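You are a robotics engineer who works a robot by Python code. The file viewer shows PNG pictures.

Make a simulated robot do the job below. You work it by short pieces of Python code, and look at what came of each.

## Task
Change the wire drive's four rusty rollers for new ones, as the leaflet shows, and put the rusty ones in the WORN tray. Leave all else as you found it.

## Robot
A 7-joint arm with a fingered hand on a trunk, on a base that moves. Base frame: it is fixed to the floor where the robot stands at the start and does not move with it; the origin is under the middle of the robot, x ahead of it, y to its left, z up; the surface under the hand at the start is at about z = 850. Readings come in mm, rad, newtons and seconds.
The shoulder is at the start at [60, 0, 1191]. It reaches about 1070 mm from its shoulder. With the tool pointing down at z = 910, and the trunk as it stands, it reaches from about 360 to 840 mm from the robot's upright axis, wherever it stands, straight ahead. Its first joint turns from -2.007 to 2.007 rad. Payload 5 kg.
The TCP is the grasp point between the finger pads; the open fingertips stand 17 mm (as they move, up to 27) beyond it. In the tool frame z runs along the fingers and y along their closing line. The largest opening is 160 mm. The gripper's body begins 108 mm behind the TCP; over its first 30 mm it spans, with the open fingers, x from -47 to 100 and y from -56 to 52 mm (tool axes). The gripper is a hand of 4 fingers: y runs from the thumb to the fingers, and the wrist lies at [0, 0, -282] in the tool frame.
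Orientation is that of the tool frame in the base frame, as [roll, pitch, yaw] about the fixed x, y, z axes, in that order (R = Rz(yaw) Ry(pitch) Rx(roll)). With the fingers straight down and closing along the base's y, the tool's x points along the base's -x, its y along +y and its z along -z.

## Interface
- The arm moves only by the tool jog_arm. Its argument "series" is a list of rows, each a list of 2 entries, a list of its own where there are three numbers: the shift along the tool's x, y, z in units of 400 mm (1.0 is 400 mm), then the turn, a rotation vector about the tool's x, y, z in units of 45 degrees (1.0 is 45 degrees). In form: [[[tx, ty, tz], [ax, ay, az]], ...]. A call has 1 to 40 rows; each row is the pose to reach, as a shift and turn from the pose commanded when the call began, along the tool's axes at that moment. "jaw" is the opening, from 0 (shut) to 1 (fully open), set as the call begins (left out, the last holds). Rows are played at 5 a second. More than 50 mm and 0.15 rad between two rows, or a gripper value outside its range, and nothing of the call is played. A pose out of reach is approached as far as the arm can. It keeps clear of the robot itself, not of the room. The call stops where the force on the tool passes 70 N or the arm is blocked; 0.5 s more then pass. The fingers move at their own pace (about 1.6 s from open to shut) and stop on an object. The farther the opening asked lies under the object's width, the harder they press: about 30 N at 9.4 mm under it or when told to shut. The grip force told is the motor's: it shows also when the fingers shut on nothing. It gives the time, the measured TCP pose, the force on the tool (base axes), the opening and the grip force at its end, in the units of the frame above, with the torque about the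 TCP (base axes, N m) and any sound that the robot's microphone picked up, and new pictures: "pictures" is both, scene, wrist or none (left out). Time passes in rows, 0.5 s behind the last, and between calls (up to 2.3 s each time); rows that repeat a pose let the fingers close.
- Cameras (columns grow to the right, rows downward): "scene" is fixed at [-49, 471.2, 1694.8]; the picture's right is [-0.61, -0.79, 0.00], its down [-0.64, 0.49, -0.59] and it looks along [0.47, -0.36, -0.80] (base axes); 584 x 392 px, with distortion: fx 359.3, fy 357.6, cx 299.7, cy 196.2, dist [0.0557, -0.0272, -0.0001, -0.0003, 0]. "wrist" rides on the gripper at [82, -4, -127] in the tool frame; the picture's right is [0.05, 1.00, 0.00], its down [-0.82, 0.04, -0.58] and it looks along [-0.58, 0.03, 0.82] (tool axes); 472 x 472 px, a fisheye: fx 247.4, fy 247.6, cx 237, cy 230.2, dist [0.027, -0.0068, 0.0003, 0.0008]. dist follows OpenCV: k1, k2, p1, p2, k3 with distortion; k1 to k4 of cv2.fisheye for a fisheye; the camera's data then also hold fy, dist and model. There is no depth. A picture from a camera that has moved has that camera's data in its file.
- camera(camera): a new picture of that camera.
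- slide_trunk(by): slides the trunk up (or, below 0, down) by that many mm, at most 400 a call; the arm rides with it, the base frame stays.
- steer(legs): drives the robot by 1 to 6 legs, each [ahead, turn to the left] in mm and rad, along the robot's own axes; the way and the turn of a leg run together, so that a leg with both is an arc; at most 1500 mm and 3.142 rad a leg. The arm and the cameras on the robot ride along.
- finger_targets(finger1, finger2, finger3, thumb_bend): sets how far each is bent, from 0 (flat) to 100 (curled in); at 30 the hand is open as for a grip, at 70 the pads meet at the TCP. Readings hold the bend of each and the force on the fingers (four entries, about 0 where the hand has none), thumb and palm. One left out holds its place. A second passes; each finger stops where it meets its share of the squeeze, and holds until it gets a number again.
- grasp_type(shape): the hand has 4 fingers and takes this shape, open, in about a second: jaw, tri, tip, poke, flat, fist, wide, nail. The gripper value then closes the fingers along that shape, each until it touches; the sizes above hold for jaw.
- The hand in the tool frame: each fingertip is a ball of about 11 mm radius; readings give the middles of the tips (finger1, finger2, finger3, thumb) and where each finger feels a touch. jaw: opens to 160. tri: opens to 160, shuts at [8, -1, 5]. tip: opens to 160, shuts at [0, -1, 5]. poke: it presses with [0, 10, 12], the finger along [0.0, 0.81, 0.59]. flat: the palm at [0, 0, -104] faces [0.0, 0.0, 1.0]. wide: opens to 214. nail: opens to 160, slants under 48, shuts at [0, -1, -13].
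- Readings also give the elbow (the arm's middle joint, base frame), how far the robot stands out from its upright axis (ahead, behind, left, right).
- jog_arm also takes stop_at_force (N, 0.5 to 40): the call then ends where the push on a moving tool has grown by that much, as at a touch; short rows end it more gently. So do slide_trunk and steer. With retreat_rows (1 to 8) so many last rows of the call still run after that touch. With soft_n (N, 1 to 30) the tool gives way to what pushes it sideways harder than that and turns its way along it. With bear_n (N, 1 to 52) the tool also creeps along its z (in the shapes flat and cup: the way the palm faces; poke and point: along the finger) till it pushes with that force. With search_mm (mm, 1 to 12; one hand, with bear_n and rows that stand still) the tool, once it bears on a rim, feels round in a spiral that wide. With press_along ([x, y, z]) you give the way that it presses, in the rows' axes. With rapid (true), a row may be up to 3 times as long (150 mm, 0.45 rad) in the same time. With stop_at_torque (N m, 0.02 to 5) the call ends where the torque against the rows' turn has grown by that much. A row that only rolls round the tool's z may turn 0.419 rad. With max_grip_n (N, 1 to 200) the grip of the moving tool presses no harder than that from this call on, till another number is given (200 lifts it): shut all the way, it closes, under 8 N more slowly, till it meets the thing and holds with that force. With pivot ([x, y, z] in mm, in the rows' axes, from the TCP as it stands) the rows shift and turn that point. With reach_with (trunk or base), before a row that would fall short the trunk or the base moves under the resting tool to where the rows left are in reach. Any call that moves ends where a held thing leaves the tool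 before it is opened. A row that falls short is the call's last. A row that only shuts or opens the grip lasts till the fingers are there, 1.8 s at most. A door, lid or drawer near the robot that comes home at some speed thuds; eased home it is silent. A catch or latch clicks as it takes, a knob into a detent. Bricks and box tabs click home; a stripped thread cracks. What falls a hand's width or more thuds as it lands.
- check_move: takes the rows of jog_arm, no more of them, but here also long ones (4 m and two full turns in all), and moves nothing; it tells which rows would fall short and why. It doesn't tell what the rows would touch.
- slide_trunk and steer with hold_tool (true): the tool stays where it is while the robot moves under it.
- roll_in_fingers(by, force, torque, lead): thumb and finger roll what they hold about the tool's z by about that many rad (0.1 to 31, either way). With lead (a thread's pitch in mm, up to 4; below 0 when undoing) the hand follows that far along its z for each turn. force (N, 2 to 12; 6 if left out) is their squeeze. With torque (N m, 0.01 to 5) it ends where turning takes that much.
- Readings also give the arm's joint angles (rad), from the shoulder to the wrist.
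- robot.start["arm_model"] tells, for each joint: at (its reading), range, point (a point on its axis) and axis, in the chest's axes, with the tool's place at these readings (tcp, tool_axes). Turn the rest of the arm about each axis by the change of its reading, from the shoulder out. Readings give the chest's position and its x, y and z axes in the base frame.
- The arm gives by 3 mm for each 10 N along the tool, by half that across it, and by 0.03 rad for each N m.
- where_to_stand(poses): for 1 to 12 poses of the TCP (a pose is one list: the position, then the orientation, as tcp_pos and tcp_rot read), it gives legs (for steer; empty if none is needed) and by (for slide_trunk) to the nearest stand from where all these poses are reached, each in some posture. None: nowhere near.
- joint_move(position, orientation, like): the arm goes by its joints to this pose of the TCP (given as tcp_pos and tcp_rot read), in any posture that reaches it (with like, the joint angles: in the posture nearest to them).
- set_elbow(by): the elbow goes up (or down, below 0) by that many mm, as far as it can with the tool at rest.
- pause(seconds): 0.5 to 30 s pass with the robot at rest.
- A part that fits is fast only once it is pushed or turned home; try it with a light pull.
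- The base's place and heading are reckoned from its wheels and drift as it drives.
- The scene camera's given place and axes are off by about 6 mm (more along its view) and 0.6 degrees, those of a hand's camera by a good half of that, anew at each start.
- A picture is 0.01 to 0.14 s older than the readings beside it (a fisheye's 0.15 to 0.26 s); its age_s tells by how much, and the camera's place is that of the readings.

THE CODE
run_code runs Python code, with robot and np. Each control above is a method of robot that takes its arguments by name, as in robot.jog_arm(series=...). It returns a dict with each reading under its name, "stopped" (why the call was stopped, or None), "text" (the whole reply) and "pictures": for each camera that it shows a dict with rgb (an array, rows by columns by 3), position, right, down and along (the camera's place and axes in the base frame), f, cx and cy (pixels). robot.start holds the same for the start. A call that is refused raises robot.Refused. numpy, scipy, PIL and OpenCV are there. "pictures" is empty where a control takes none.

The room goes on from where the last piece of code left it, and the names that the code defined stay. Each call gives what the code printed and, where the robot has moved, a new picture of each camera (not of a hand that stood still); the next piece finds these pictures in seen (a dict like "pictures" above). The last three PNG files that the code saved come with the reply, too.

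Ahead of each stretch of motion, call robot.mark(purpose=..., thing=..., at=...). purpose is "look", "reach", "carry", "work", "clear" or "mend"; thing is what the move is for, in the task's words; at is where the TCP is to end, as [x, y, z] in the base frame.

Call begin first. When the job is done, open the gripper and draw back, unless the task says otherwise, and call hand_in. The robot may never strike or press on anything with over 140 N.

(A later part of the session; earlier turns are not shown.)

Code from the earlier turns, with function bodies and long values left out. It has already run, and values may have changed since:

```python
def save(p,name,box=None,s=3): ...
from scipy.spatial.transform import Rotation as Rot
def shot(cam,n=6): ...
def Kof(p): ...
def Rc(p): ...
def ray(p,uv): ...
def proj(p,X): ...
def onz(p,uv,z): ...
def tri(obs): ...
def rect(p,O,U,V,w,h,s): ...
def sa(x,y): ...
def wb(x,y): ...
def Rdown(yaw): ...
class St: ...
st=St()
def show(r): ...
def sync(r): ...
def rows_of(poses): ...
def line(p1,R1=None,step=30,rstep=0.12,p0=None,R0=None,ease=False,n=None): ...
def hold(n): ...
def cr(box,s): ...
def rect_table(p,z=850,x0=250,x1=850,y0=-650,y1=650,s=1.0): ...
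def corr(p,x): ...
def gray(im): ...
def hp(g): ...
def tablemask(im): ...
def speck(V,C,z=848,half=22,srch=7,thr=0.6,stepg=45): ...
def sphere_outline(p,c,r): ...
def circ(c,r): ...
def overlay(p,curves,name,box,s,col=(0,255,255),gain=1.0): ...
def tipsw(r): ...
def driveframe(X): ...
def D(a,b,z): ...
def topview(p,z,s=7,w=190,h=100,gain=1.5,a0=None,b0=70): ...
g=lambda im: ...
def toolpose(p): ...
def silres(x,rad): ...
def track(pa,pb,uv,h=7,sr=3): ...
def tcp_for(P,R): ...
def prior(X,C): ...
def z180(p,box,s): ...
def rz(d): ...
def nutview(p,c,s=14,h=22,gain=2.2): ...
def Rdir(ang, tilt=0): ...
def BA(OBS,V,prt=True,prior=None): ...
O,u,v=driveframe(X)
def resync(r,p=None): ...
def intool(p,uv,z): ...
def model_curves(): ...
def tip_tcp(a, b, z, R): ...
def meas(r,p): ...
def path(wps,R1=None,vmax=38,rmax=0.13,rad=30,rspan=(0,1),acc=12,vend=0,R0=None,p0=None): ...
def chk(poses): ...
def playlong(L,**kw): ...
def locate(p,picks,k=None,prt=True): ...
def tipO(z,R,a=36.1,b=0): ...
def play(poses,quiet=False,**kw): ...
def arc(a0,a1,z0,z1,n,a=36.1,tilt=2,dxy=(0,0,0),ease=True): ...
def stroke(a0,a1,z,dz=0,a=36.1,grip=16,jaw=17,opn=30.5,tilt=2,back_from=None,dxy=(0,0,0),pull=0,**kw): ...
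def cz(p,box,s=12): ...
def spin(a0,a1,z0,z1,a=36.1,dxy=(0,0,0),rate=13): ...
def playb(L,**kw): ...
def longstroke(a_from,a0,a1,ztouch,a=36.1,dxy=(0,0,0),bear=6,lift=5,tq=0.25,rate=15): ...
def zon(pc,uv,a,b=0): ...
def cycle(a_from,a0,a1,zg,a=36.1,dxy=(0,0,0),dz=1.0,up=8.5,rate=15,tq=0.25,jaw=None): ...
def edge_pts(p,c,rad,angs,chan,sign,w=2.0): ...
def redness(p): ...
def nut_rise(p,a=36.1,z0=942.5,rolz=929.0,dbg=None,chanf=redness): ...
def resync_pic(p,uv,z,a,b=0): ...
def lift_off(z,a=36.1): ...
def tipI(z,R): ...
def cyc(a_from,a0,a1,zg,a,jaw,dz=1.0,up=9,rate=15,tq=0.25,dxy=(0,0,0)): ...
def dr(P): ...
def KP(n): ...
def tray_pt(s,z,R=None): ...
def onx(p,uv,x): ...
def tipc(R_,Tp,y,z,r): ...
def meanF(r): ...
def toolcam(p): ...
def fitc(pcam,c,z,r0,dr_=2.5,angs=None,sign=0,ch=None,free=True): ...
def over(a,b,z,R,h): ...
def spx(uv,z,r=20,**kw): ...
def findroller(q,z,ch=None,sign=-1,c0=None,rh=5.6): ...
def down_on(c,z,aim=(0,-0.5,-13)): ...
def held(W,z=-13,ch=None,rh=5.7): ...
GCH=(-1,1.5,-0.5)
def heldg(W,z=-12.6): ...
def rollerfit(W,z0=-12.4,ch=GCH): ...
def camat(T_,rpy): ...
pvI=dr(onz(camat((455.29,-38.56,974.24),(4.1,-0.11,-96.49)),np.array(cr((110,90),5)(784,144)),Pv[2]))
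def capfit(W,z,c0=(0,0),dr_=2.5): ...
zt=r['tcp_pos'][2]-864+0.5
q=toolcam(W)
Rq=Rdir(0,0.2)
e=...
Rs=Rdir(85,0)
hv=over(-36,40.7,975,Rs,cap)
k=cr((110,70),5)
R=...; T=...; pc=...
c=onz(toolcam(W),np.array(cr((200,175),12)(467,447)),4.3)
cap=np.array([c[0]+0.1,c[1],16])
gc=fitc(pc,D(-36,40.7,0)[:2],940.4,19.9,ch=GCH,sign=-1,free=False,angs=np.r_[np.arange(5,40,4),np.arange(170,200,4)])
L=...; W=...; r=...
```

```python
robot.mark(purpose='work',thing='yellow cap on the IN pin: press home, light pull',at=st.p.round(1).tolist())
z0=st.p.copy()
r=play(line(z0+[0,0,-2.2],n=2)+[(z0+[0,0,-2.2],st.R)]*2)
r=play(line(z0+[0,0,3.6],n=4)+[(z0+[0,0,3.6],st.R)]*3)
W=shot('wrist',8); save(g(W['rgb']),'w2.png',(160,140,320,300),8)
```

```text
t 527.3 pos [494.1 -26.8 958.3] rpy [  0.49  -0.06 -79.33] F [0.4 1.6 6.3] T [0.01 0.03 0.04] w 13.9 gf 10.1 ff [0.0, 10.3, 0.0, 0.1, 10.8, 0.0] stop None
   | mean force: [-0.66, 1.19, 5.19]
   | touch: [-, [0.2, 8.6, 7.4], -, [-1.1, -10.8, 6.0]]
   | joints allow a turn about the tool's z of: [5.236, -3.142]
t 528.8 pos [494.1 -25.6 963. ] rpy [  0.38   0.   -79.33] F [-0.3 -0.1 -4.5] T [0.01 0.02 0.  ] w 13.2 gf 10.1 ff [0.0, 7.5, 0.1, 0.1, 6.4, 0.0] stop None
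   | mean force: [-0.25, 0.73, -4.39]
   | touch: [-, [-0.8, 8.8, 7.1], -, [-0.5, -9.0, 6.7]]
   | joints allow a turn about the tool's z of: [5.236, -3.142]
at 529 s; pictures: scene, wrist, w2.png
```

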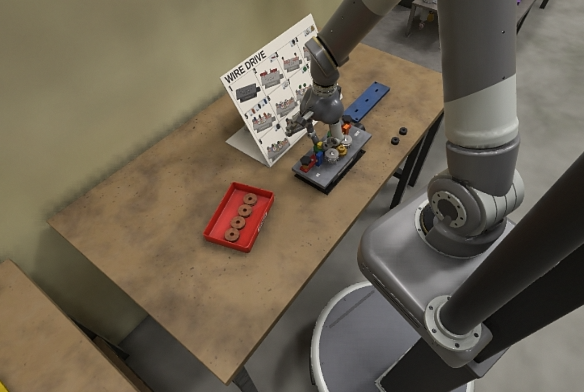

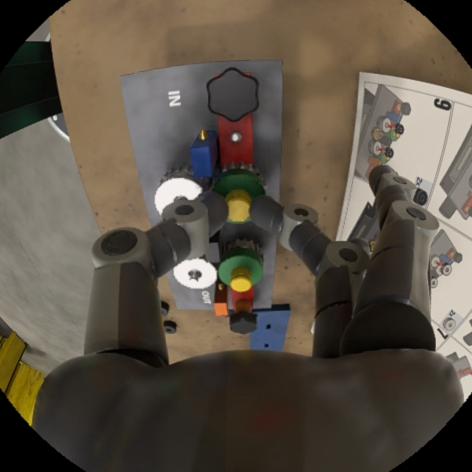

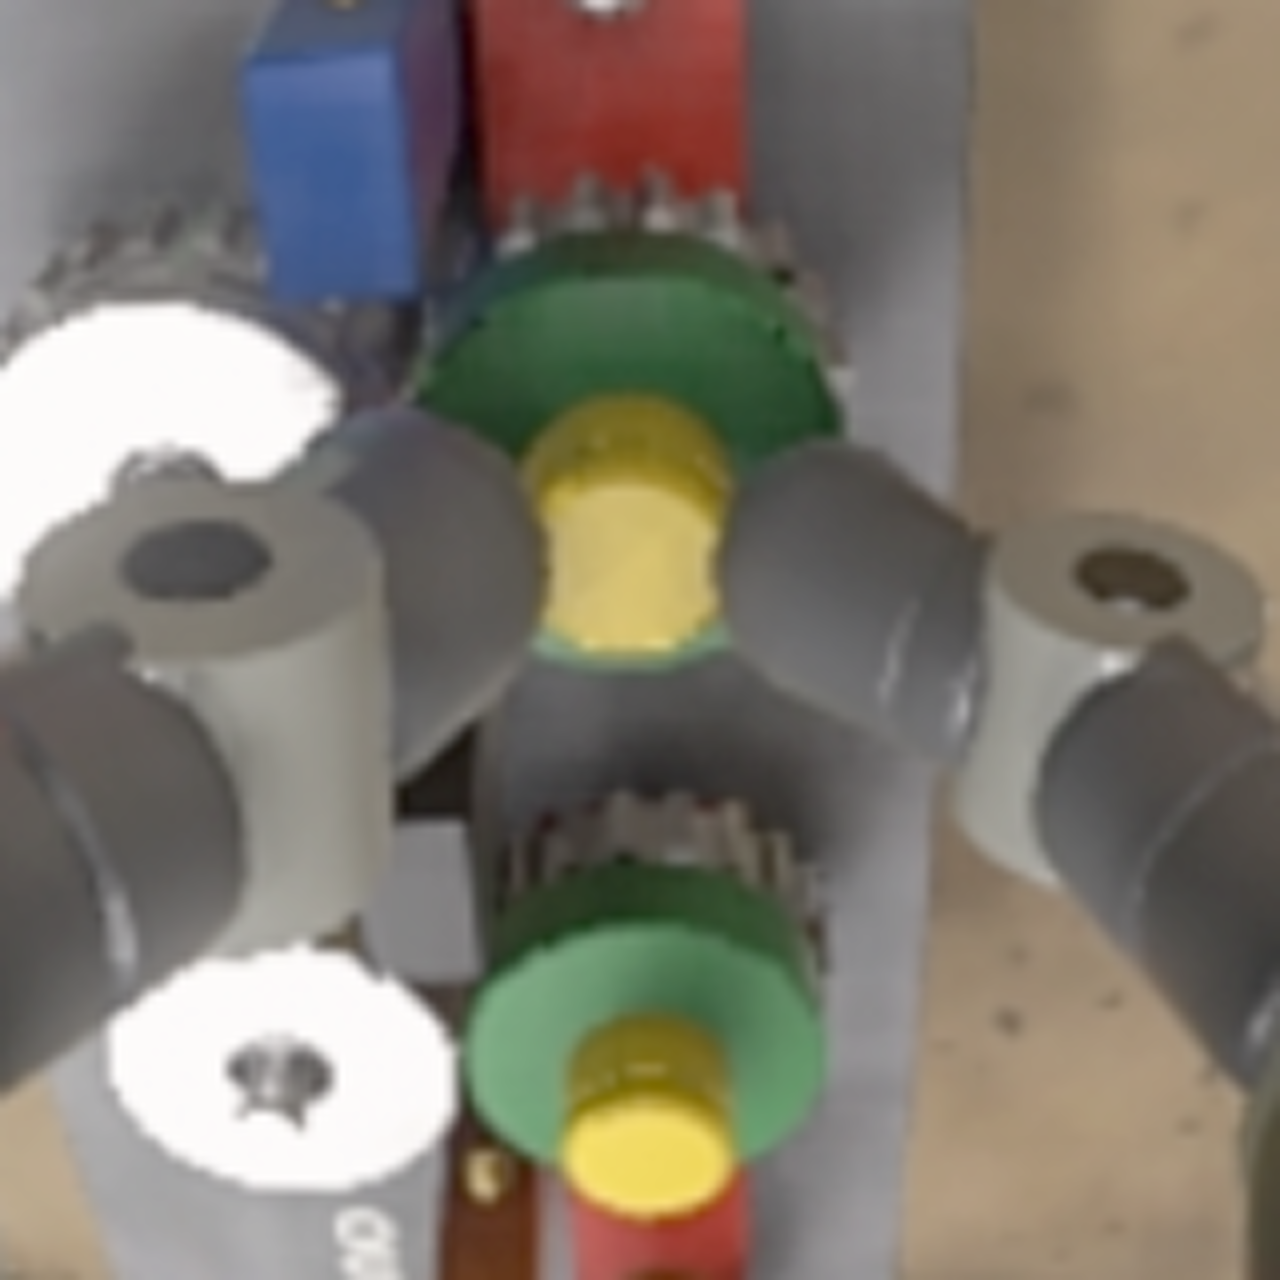

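```python
def sd_box(P,lo,hi): 
    d=np.maximum(np.maximum(lo-P,P-hi),0); return np.linalg.norm(d,axis=-1)
def sd_cyl(P,c,r,top):
    return np.hypot(np.maximum(np.linalg.norm(P[:,:2]-c,axis=1)-r,0),np.maximum(P[:,2]-top,0))
def clearance(a,th,z,tilt,yf,yt):
    R_=Rdir(th,tilt); T_=tip_tcp(a,0,z,R_); out=[]
    for p0,p1,rr in[((0,yf,6.2),(0,yf+21.5,-11),11.3),((0,-yt,3.8),(0,-yt-11,-17),13.5)]:
        t=np.linspace(0,1,12)[:,None]; Pw=T_+R_.apply(np.array(p0)*(1-t)+np.array(p1)*t)
        P=np.c_[(Pw-O)@u,(Pw-O)@v,Pw[:,2]]
        d=[sd_box(P,np.array([c-10,14.5,900]),np.array([c+10,26.3,955.3])).min() for c in(-70,0,70)]+[sd_cyl(P,np.array([s_*36,40.7]),8.6,955.3).min() for s_ in(-1,1)]
        out.append(min(d)-rr)
    return out
for a in(-36.1,36.1):
    for z,tilt,yf,yt in[(966.5,3,21.5,24),(965.5,0,21.5,24),(960.3,2,21.5,24),(960.3,2,25.5,27.5),(961.5,4,21.5,24)]:
        print(a,z,tilt,yf,' '.join('%d:%.1f'%(th,min(clearance(a,th,z,tilt,yf,yt))) for th in range(20,165,8)))
for z,yf,yt in[(973,19.4,21),(970,19.4,21),(969,18,19.5),(968,17,18.5)]:
    c=np.array([clearance(-36.1,th,z,0,yf,yt) for th in range(-110,206,5)]); print('wedge',z,yf,c.min(0))
```

```text
-36.1 966.5 3 21.5 20:-0.5 28:-1.4 36:-0.9 44:0.6 52:2.6 60:4.9 68:3.1 76:1.4 84:0.4 92:0.2 100:0.8 108:2.2 116:4.2 124:1.9 132:-0.2 140:-1.8 148:-2.6 156:-2.1 164:-0.4
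-36.1 965.5 0 21.5 20:-2.0 28:-3.0 36:-2.4 44:-0.9 52:1.2 60:3.7 68:1.6 76:-0.4 84:-1.5 92:-1.7 100:-1.0 108:0.6 116:3.0 124:0.6 132:-1.6 140:-3.3 148:-4.3 156:-3.6 164:-1.5
-36.1 960.3 2 21.5 20:-4.6 28:-6.3 36:-5.4 44:-3.6 52:-1.3 60:1.6 68:-0.7 76:-3.1 84:-4.6 92:-4.9 100:-4.0 108:-2.0 116:1.0 124:-1.7 132:-4.2 140:-6.2 148:-7.6 156:-6.3 164:-3.3
-36.1 960.3 2 25.5 20:-6.1 28:-8.7 36:-7.7 44:-5.7 52:-3.2 60:0.1 68:-2.3 76:-5.2 84:-7.1 92:-7.4 100:-6.3 108:-3.8 116:-0.3 124:-3.5 132:-6.3 140:-8.3 148:-9.9 156:-7.8 164:-4.3
-36.1 961.5 4 21.5 20:-3.4 28:-4.7 36:-4.0 44:-2.1 52:0.1 60:2.8 68:0.5 76:-1.7 84:-2.9 92:-3.1 100:-2.4 108:-0.6 116:2.0 124:-0.5 132:-2.9 140:-4.7 148:-5.9 156:-5.0 164:-2.6
36.1 966.5 3 21.5 20:-1.4 28:-2.5 36:-2.4 44:-1.1 52:0.8 60:3.1 68:3.1 76:1.4 84:0.4 92:0.2 100:0.8 108:2.1 116:4.2 124:3.7 132:1.6 140:-0.2 148:-1.3 156:-1.1 164:0.3
36.1 965.5 0 21.5 20:-2.7 28:-4.2 36:-4.0 44:-2.5 52:-0.5 60:1.8 68:1.7 76:-0.3 84:-1.5 92:-1.7 100:-1.0 108:0.5 116:2.9 124:2.4 132:0.1 140:-1.7 148:-2.9 156:-2.7 164:-1.1
36.1 960.3 2 21.5 20:-4.9 28:-7.3 36:-7.1 44:-5.3 52:-3.0 60:-0.3 68:-0.6 76:-3.1 84:-4.6 92:-4.9 100:-4.0 108:-2.0 116:0.9 124:0.1 132:-2.5 140:-4.6 148:-6.1 156:-5.7 164:-3.2
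36.1 960.3 2 25.5 20:-6.1 28:-9.3 36:-9.3 44:-7.4 52:-4.9 60:-1.9 68:-2.1 76:-5.2 84:-7.0 92:-7.4 100:-6.3 108:-3.9 116:-0.4 124:-1.7 132:-4.5 140:-6.8 148:-8.4 156:-7.7 164:-4.3
36.1 961.5 4 21.5 20:-3.9 28:-5.8 36:-5.5 44:-3.9 52:-1.7 60:0.9 68:0.6 76:-1.6 84:-2.9 92:-3.1 100:-2.4 108:-0.7 116:1.9 124:1.4 132:-1.1 140:-3.1 148:-4.6 156:-4.3 164:-2.2
wedge 973 19.4 [2.87 2.19]
wedge 970 19.4 [ 0.56 -0.4 ]
wedge 969 18 [ 0.6  -0.27]
wedge 968 17 [ 0.47 -0.29]
at 529 s; pictures: none, as the robot has not moved
```

```python
robot.mark(purpose='clear',thing='yellow cap on the IN pin',at=(st.p+[0,0,30]).round(1).tolist())
r=play([(z0+[0,0,2.2],st.R)]*2+[(z0+[0,0,6],st.R)],jaw=24/160,quiet=True)
nO=np.array([426,-295.3,0]); Rq=Rdir(80,3)
robot.mark(purpose='reach',thing='thumb nut for the OUT shaft',at=(nO+[0,0,870]).tolist())
L=path([np.r_[st.p[:2],994],nO+[0,0,985],nO+[0,0,892]],Rq,rad=28,vmax=38,acc=12)
chk(L)
r=play(L+[L[-1]]*2,jaw=33/160)
W=shot('wrist',8); save(g(W['rgb']),'w.png',None,2); save(g(W['rgb']),'w2.png',(200,160,280,230),12)
```

```text
t 529.9 pos [495.7 -27.2 965.4] F [0.8 0.2 0. ] Tz -0.03 w 22.3 ff [0.0, 0.1, 0.1, 0.0, 0.0, 0.0] None None []
check: every row is in reach
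fingertips at the last pose, as now bent (base frame): [[532.0, -253.0, 901.0], [451.0, -291.0, 887.0], [538.0, -313.0, 902.0], [404.0, -296.0, 887.0]]
t 533.0 pos [ 427.6 -294.   892.6] rpy [  3.41  -0.11 -84.2 ] F [ 0.4 -0.3  0.5] T [0.01 0.   0.01] w 33.1 gf 0.0 ff [0.0, 0.0, 0.1, 0.1, 0.1, 0.1] stop None
   | mean force: [-0.2, -0.31, -0.17]
   | joints allow a turn about the tool's z of: [5.411, -2.793]
at 533 s; pictures: scene, wrist, w.png, w2.png
```

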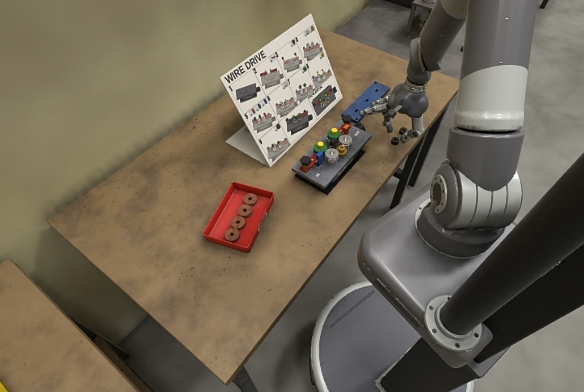

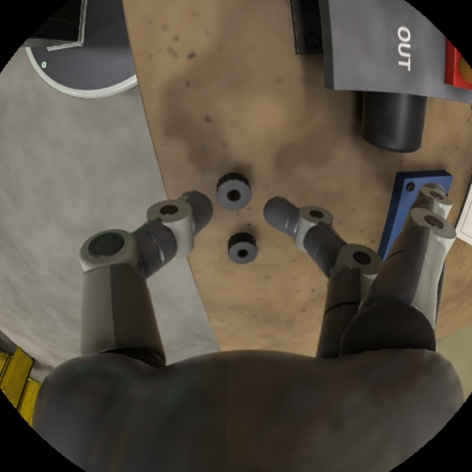

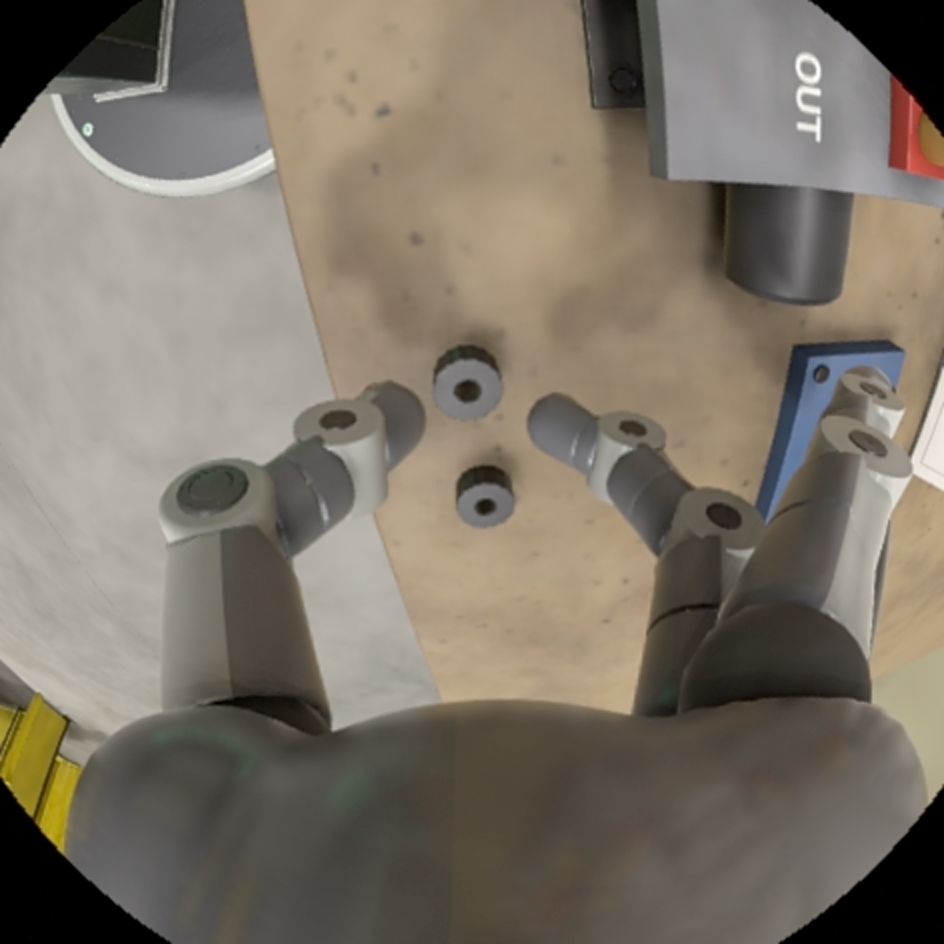

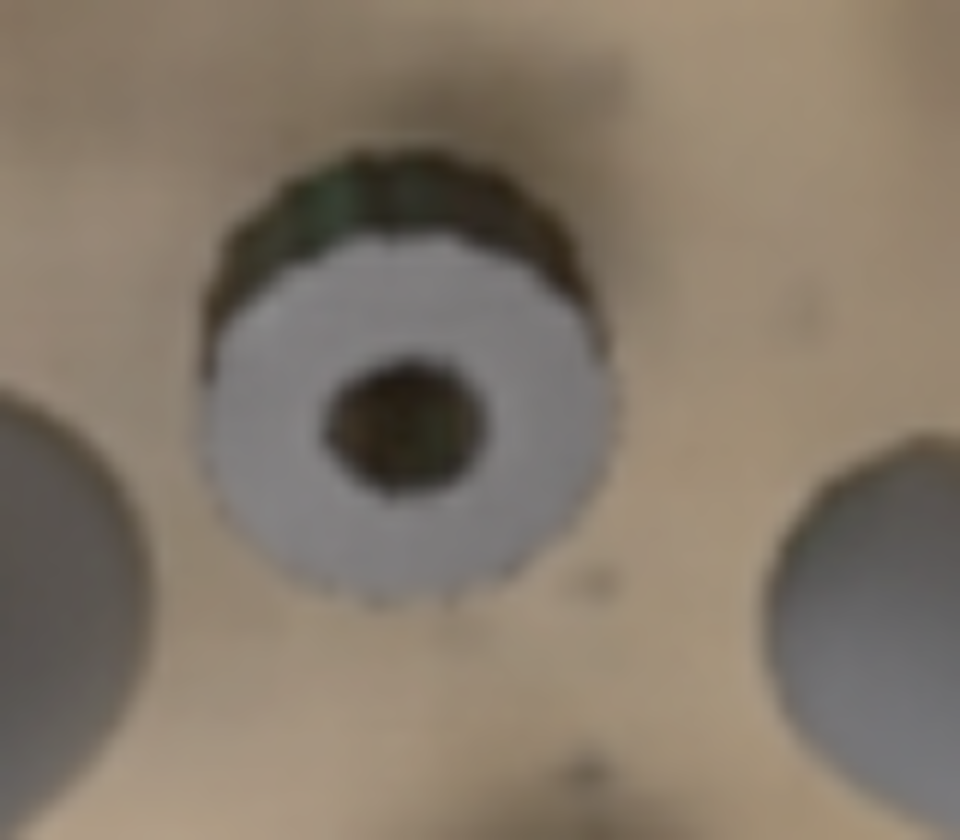

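```python
def nutfit(W,z,c0=(0,0),dr_=2.2):
    return fitc(toolcam(W),c0,z,4.7,sign=1,dr_=dr_,angs=np.arange(0,360,10))
zt=r['tcp_pos'][2]-864.5
c=onz(toolcam(W),np.array(cr((200,160),12)(405,428)),zt); c2=nutfit(W,zt,c[:2]); print(c,c2)
Rq=Rdir(80,2.2)
e=st.p+st.R.apply([c2[0],c2[1],zt])-Rq.apply([0,-0.5,5])
r=play(line(np.r_[e[:2],877],Rq,n=3,ease=True),quiet=True)
r=play(line(np.r_[e[:2],864.5],n=6),stop_at_force=2.5)
W=shot('wrist',8); c=nutfit(W,5.2); print(c,r['fingertips'])
save(g(W['rgb']),'w2.png',(200,175,280,245),12)
```

```text
[-0.44 -3.47 28.1 ] [-0.44 -3.37  4.83  0.17]
t 534.0 pos [ 426.5 -292.3  878.2] F [ 1.1 -0.4  0.4] Tz 0.01 w 33.1 ff [0.0, 0.1, 0.1, 0.0, 0.1, 0.1] None None []
t 535.7 pos [ 426.9 -293.5  870.6] rpy [  2.73  -0.11 -84.72] F [ 0.6 -0.4  1.2] T [0.   0.02 0.01] w 33.2 gf 0.1 ff [0.1, 0.0, 0.0, 0.1, 0.6, 0.0] stop stopped in row 6: the force on the tool changed by as much as was asked; the commanded pose now lies on the row's line, as far along as the tool got
   | touch: [-, -, -, [3.1, -32.4, 18.9]]
   | joints allow a turn about the tool's z of: [5.236, -2.793]
   | stopped in row 6: the force on the tool changed by as much as was asked; the commanded pose now lies on the row's line, as far along as the tool got
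[ 0.62 -0.43  4.79  0.1 ] [[29.7, 125.5, -15.1], [0.3, 26.9, 5.8], [-29.9, 124.9, -15.7], [-0.7, -29.0, 4.7]]
at 536 s; pictures: scene, wrist, w2.png
```

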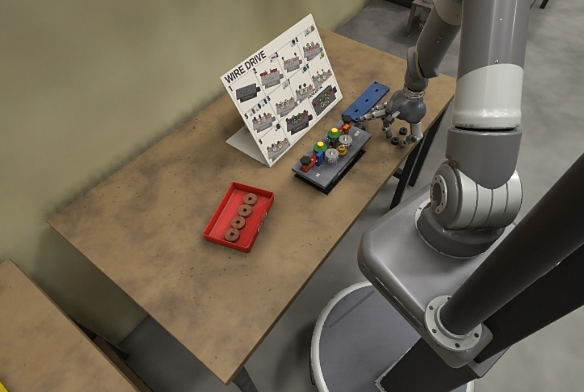

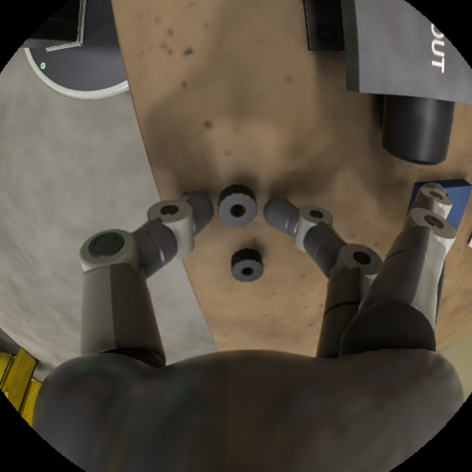

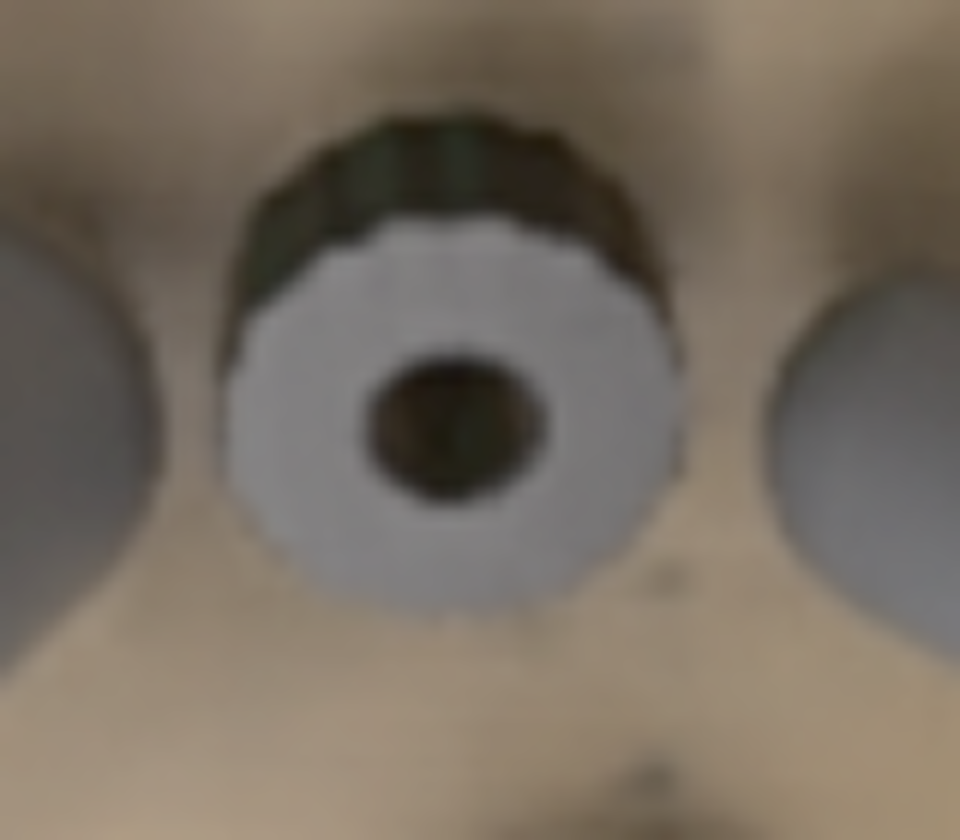

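```python
e=st.p+st.R.apply([0.25,0,0])+[0,0,-1.0]
r=play([(e,st.R)]*5,jaw=14/160,max_grip_n=10)
W=shot('wrist',6); print(nutfit(W,5.5),r['fingertips'])
robot.mark(purpose='carry',thing='thumb nut to the OUT shaft',at=D(36.1,0,967).round(1).tolist())
r=play(line(st.p+[0,0,24],n=4)+[(st.p+[0,0,24],st.R)],quiet=True)
W=shot('wrist',8); print(nutfit(W,5.5),r['fingertips']); save(g(W['rgb']),'w2.png',(200,175,280,245),12)
```

```text
t 537.2 pos [ 424.5 -293.9  870.4] rpy [  2.61  -0.23 -84.6 ] F [-1.3  0.5  3.4] T [0.01 0.07 0.03] w 21.6 gf 9.9 ff [0.0, 8.4, 0.0, 0.1, 10.8, 0.0] stop None
   | mean force: [-1.07, -0.39, 2.77]
   | touch: [-, [-0.2, 10.0, 5.5], -, [1.0, -18.3, 8.5]]
   | joints allow a turn about the tool's z of: [5.236, -2.793]
[-0.1  -2.28  4.86  0.1 ] [[30.1, 106.1, -0.8], [-0.6, 17.6, 6.0], [-30.4, 107.1, -2.0], [0.9, -25.3, 3.2]]
t 538.6 pos [ 426.3 -293.4  893.3] F [ 0.   0.9 -0.3] Tz 0.0 w 21.6 ff [0.1, 8.7, 0.1, 0.0, 8.7, 0.0] [None, [0.9, 10.8, 6.4], None, [0.0, -15.0, 4.8]] None []
[-0.05 -2.02  4.79  0.12] [[30.0, 101.3, 3.1], [-0.6, 17.6, 6.0], [-30.3, 98.2, 3.9], [0.9, -25.3, 3.2]]
at 539 s; pictures: scene, wrist, w2.png
```

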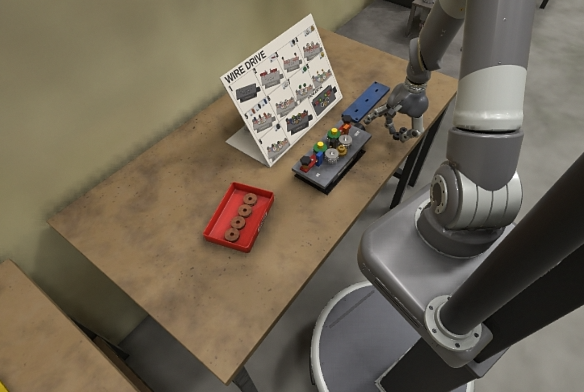

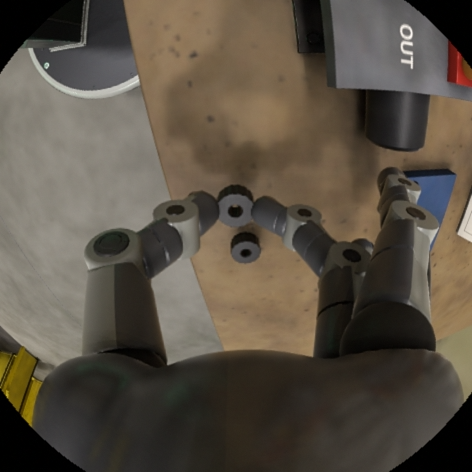

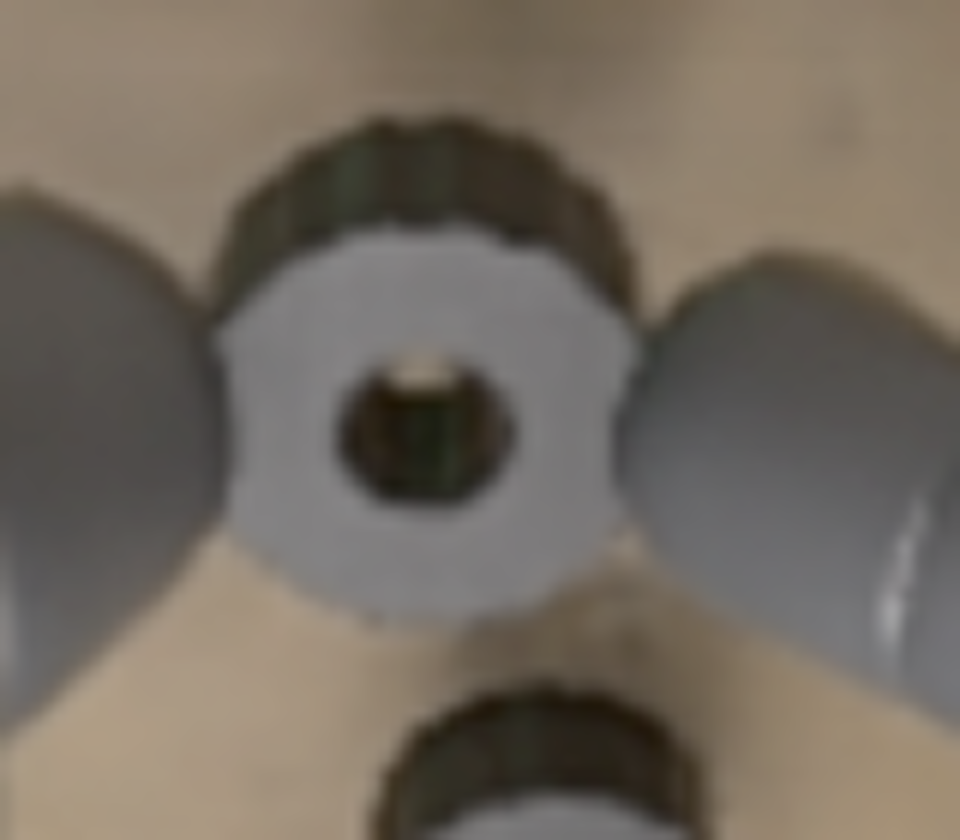

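```python
Rs=Rdir(131,2.5); nut=np.array([0,-1.5,19])
hv=over(36.1,0,979,Rs,nut)
L=path([np.r_[st.p[:2],1000],hv+[0,0,21],hv],Rs,rad=25,vmax=32,acc=11,rspan=(0.25,0.9))
r=play(L+[L[-1]]*2)
W=shot('wrist',10); save(g(W['rgb']),'w2.png',(140,60,400,300),5); save(g(W['rgb']),'w3.png',(200,175,280,245),12); print(nutfit(W,5.5))
```

```text
t 542.0 pos [ 475.1 -105.   978.9] rpy [  3.07  -0.17 -33.55] F [ 0.1 -0.4  0.3] T [ 0.05 -0.03  0.01] w 20.3 gf 10.3 ff [0.1, 8.3, 0.1, 0.1, 8.3, 0.0] stop None
   | mean force: [0.11, 0.08, 0.11]
   | touch: [-, [-0.1, 11.1, 7.4], -, [-0.8, -14.0, 4.9]]
   | joints allow a turn about the tool's z of: [6.283, -2.269]
[-0.41 -2.26  3.93  0.33]
at 542 s; pictures: scene, wrist, w2.png, w3.png
```

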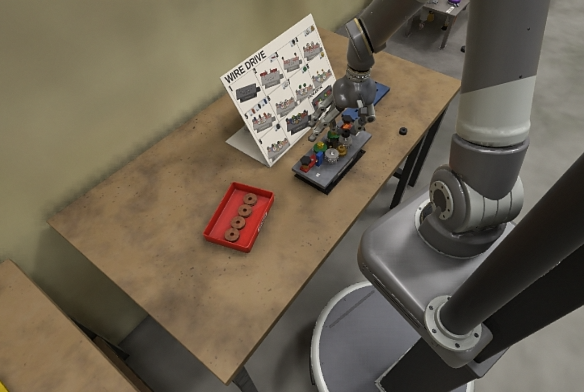

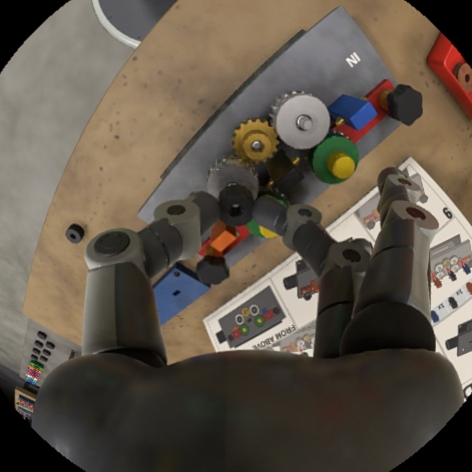

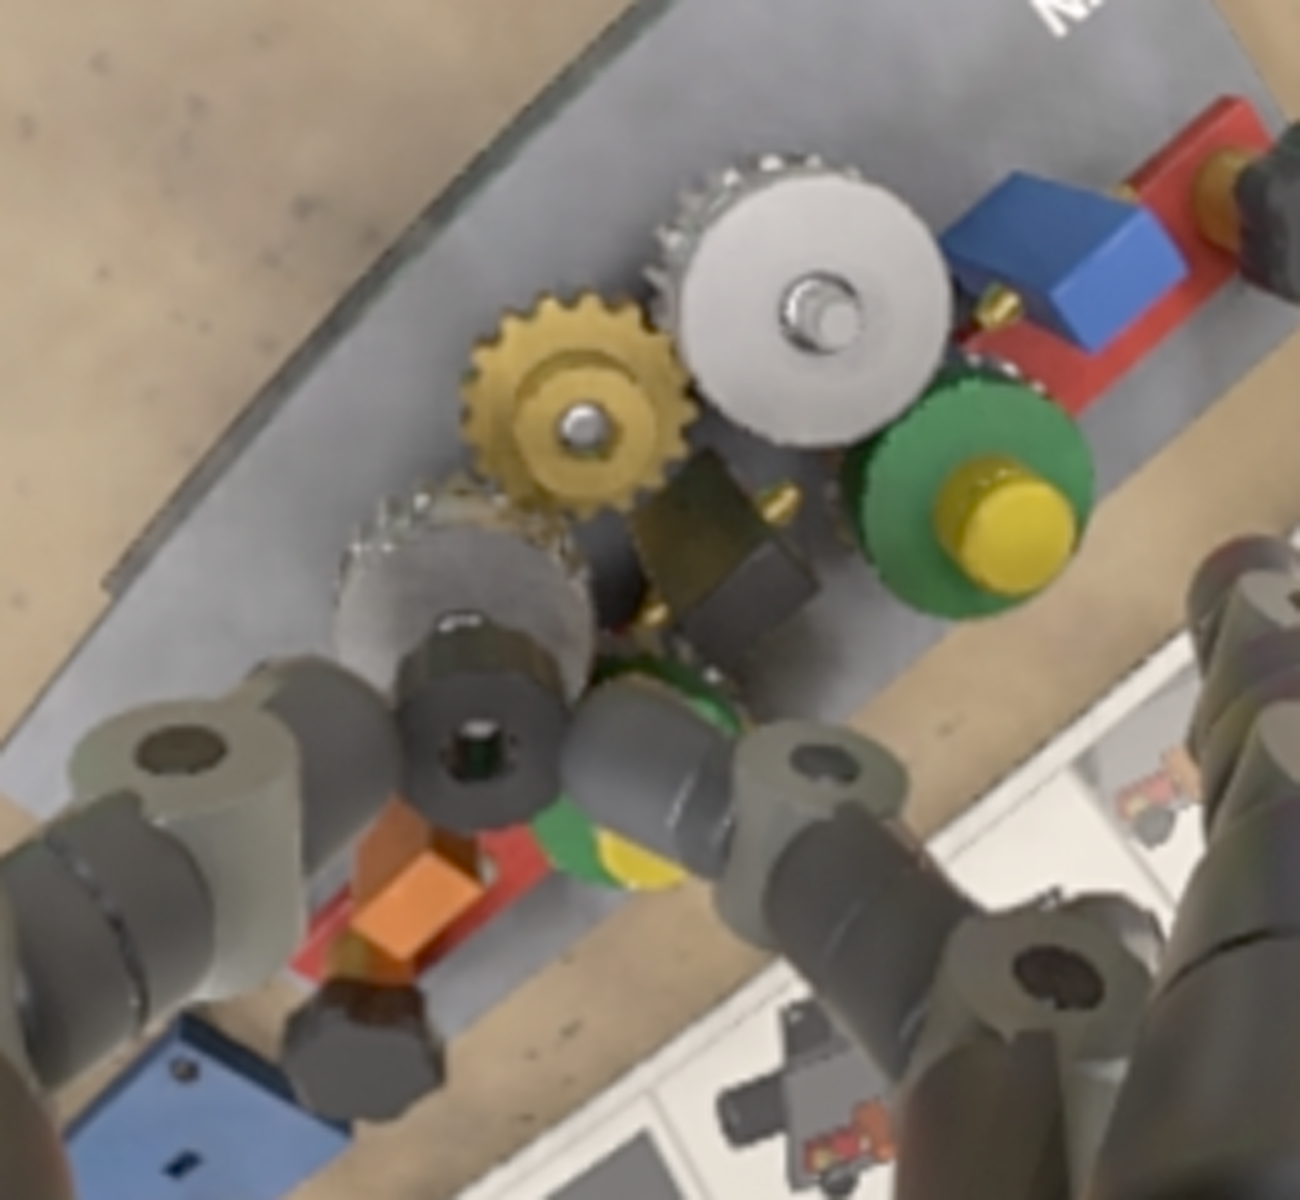

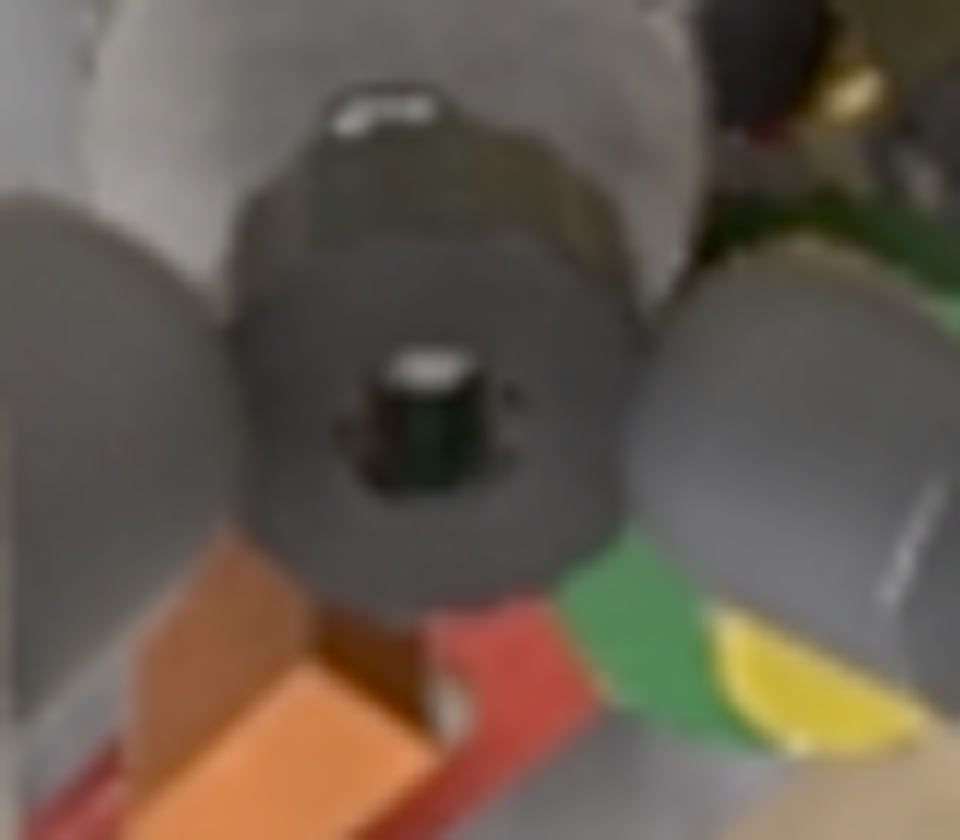

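```python
k=cr((140,60),5)
T,R,pc=locate(W,{'shI':(836,325),'hub':(586,431),'yelI':(1019,537),(-60,26.3,954):(1090,352),(-80,26.3,954):(1187,270),(60,14.5,954):(429,851),(60,26.3,954):(484,890),(80,26.3,954):(404,959),(80,14.5,954):(352,922)},k)
c=onz(toolcam(W),np.array(cr((200,175),12)(432,428)),6.0); print(c)
nut=np.array([c[0],c[1],6.0]); print('nut axis at',dr(T+R.apply(nut)))
sc=fitc(pc,D(36.1,0,0)[:2],940.4,19.8,sign=-1,free=False,angs=np.r_[np.arange(40,75,4),np.arange(195,240,4)]); print('silver',dr(np.r_[sc[:2],940]),sc[3])
if np.linalg.norm(T-st.p)<5:
    st.p=T.copy(); st.R=R
    Rs=Rdir(131,2.7)
    f=lambda z:over(36.0,0,z,Rs,nut)
    L=line(f(974),Rs,n=2)+line(f(963),p0=f(974),R0=Rs,n=9)
    r=play(L+[L[-1]]*2,stop_at_force=2.5)
    W=shot('wrist',10); save(g(W['rgb']),'w2.png',(140,60,400,300),5); save(g(g(W['rgb'])),'w3.png',(200,175,280,245),12); print(st.p)
```

```text
res [[0.3, -0.5], [-0.2, 0.6], [0.2, 0.3], [-0.4, 0.9], [0.2, -0.5], [0.3, -0.7], [0.4, -0.5], [-0.1, 0.2], [-0.8, 0.3]] 
tool [ 475.1  -106.5   978.17] drive uv [34.29  1.65] pic [ 475.18 -106.13  979.24] true-cmd [ 0.74  1.62 -0.83] rpy [  3.01  -0.2  -33.74]
[ 0.19 -1.63  6.  ]
nut axis at [ 35.02   0.54 972.09]
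silver [ 34.68  -1.24 940.  ] 0.34860092536128917
t 544.5 pos [ 474.7 -108.   967.1] rpy [  2.61  -0.17 -33.15] F [-0.6  0.2  1.1] T [-0.02  0.02  0.01] w 20.3 gf 9.9 ff [0.1, 8.5, 0.0, 0.0, 8.5, 0.0] stop stopped in row 10: the force on the tool changed by as much as was asked; the commanded pose now lies on the row's line, as far along as the tool got
   | touch: [-, [0.0, 11.3, 5.9], -, [-0.2, -13.8, 5.6]]
   | joints allow a turn about the tool's z of: [6.283, -2.269]
   | stopped in row 10: the force on the tool changed by as much as was asked; the commanded pose now lies on the row's line, as far along as the tool got
[ 474.88 -107.57  967.16]
at 544 s; pictures: scene, wrist, w2.png, w3.png
```

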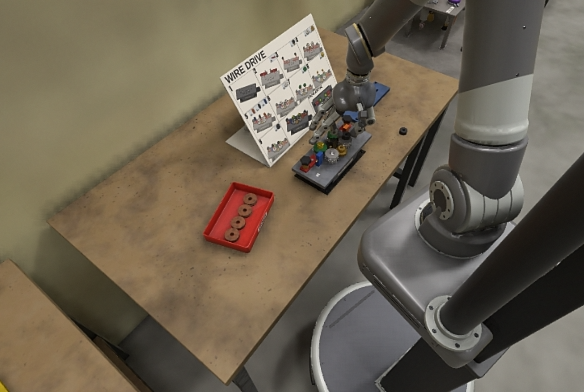

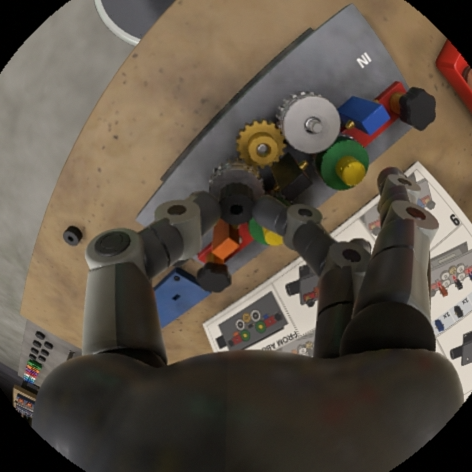

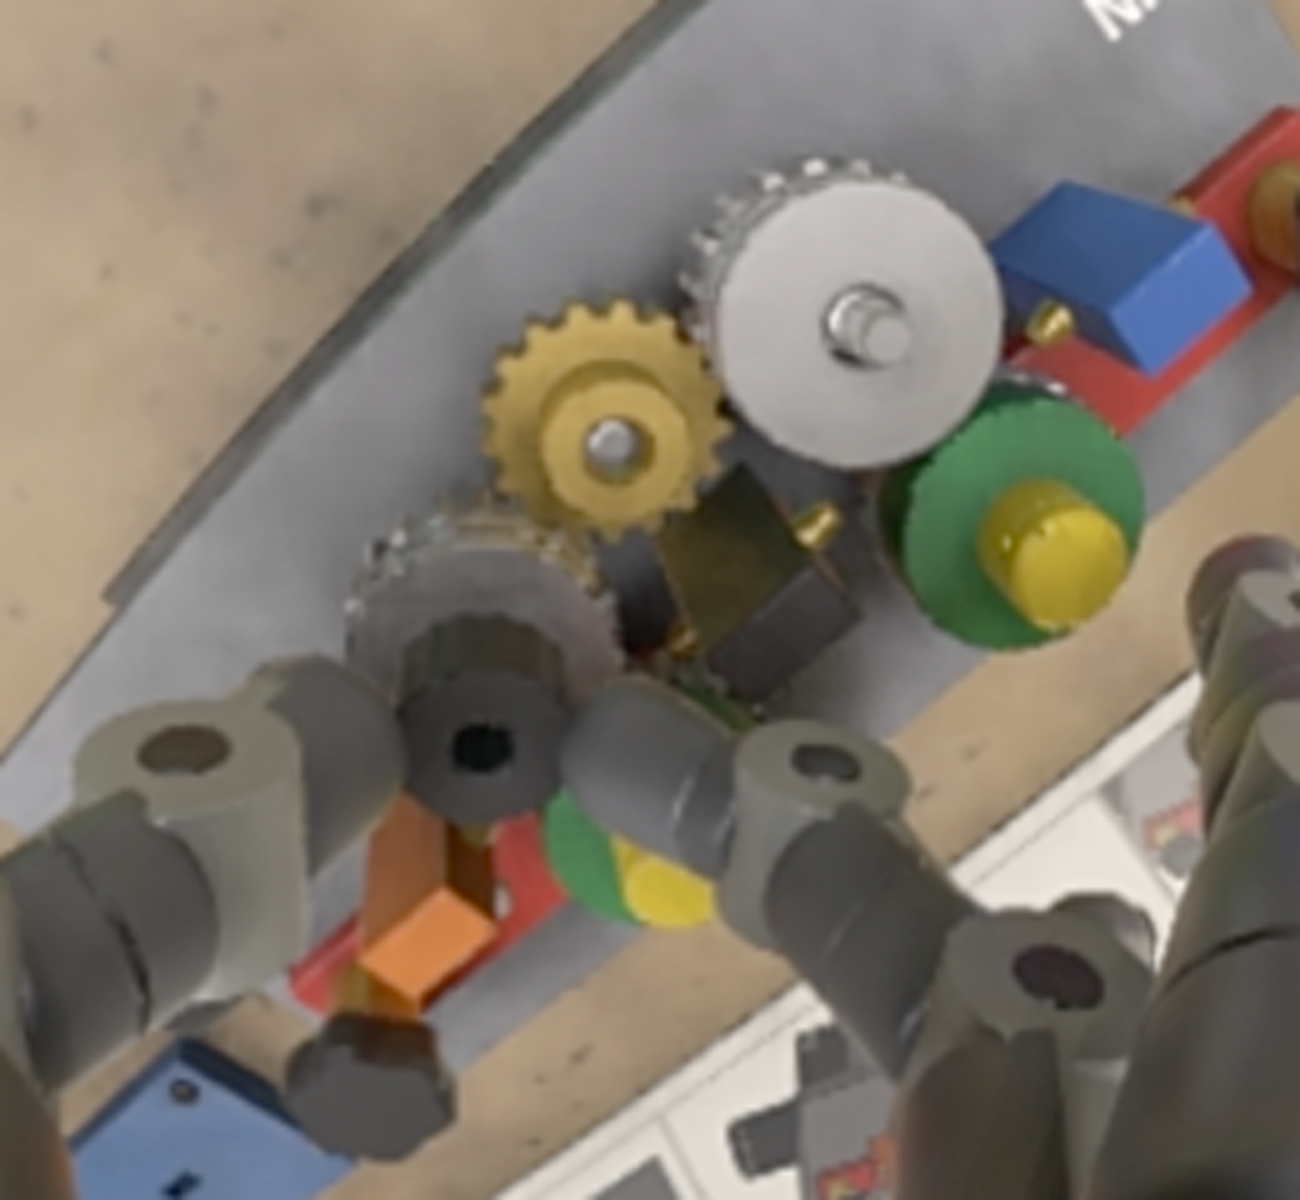

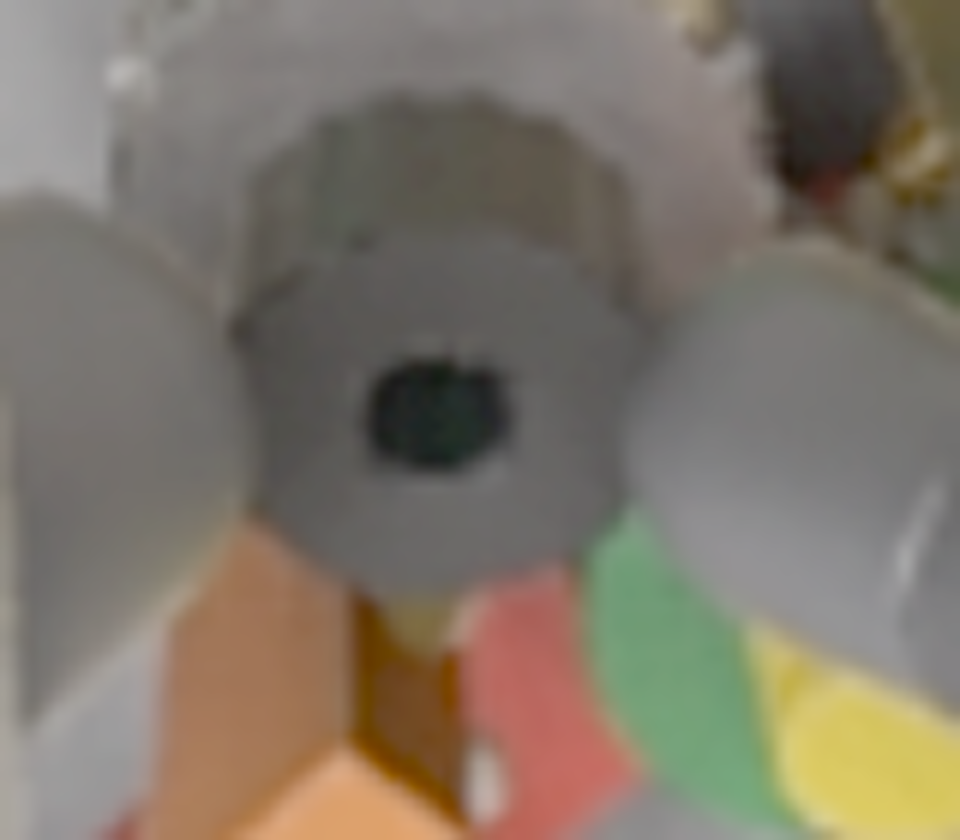

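```python
k=cr((140,60),5)
T,R,pc=locate(W,{'shI':(886,340),'hub':(617,453),'yelI':(1069,567),(-60,26.3,954):(1146,374),(-80,26.3,954):(1252,290),(60,14.5,954):(443,890),(60,26.3,954):(498,932),(80,26.3,954):(416,1003),(80,14.5,954):(360,963)},k)
c=onz(toolcam(W),np.array(cr((200,175),12)(438,416)),6.0); print('nut in tool',c,'axis',dr(T+R.apply(c)),'shaft in tool',R.inv().apply(D(36.1,0,T[2]-6)-T))
def turn_about(ang0,ang1,tilt,h,dz,n,push=0):
    """turn about the vertical through the tool point h, from the commanded pose"""
    P=st.p+st.R.apply(h); out=[]
    for t in np.arange(1,n+1)/n:
        s=0.5*t+0.5*t*t*(3-2*t); R_=Rot.from_euler('z',(ang1-ang0)*s,degrees=True)*st.R
        out.append((P-R_.apply(h)+[0,0,dz*s-push],R_))
    return out
robot.mark(purpose='work',thing='screw the thumb nut onto the OUT shaft',at=D(36.1,0,962).round(1).tolist())
sh=R.inv().apply(D(36.1,0,T[2]-6)-T); h=np.r_[(sh[:2]+c[:2])/2,6]
L=turn_about(131,53,2.7,h,-0.3,10,push=0.7)
r=play(L+[L[-1]]*2,stop_at_torque=0.15)
W=shot('wrist',8); save(g(W['rgb']),'w2.png',(130,110,350,330),5)
```

```text
res [[-0.0, -0.3], [-0.6, 0.0], [0.3, 0.6], [0.2, 1.0], [-0.1, -0.6], [0.3, -0.5], [0.9, -0.6], [-0.4, -0.1], [-0.7, 0.3]] 
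tool [ 474.88 -108.8   966.61] drive uv [36.45  0.82] pic [ 475.01 -109.21  967.27] true-cmd [ 0.   -1.23 -0.55] rpy [  2.65  -0.12 -33.34]
nut in tool [ 0.96 -1.34  6.  ] axis [ 36.44  -0.6  960.55] shaft in tool [ 0.81 -0.66  5.97]
t 547.0 pos [ 473.9 -106.8  967.5] rpy [   2.67   -0.11 -111.53] F [0.2 2.7 2.6] T [ 0.06  0.   -0.01] w 20.2 gf 10.0 ff [0.0, 10.2, 0.0, 0.0, 9.9, 0.0] stop None
   | mean force: [1.61, 2.88, 2.44]
   | touch: [-, [0.7, 13.2, 5.9], -, [-0.6, -13.8, 4.6]]
   | joints allow a turn about the tool's z of: [5.061, -3.665]
at 547 s; pictures: scene, wrist, w2.png
```

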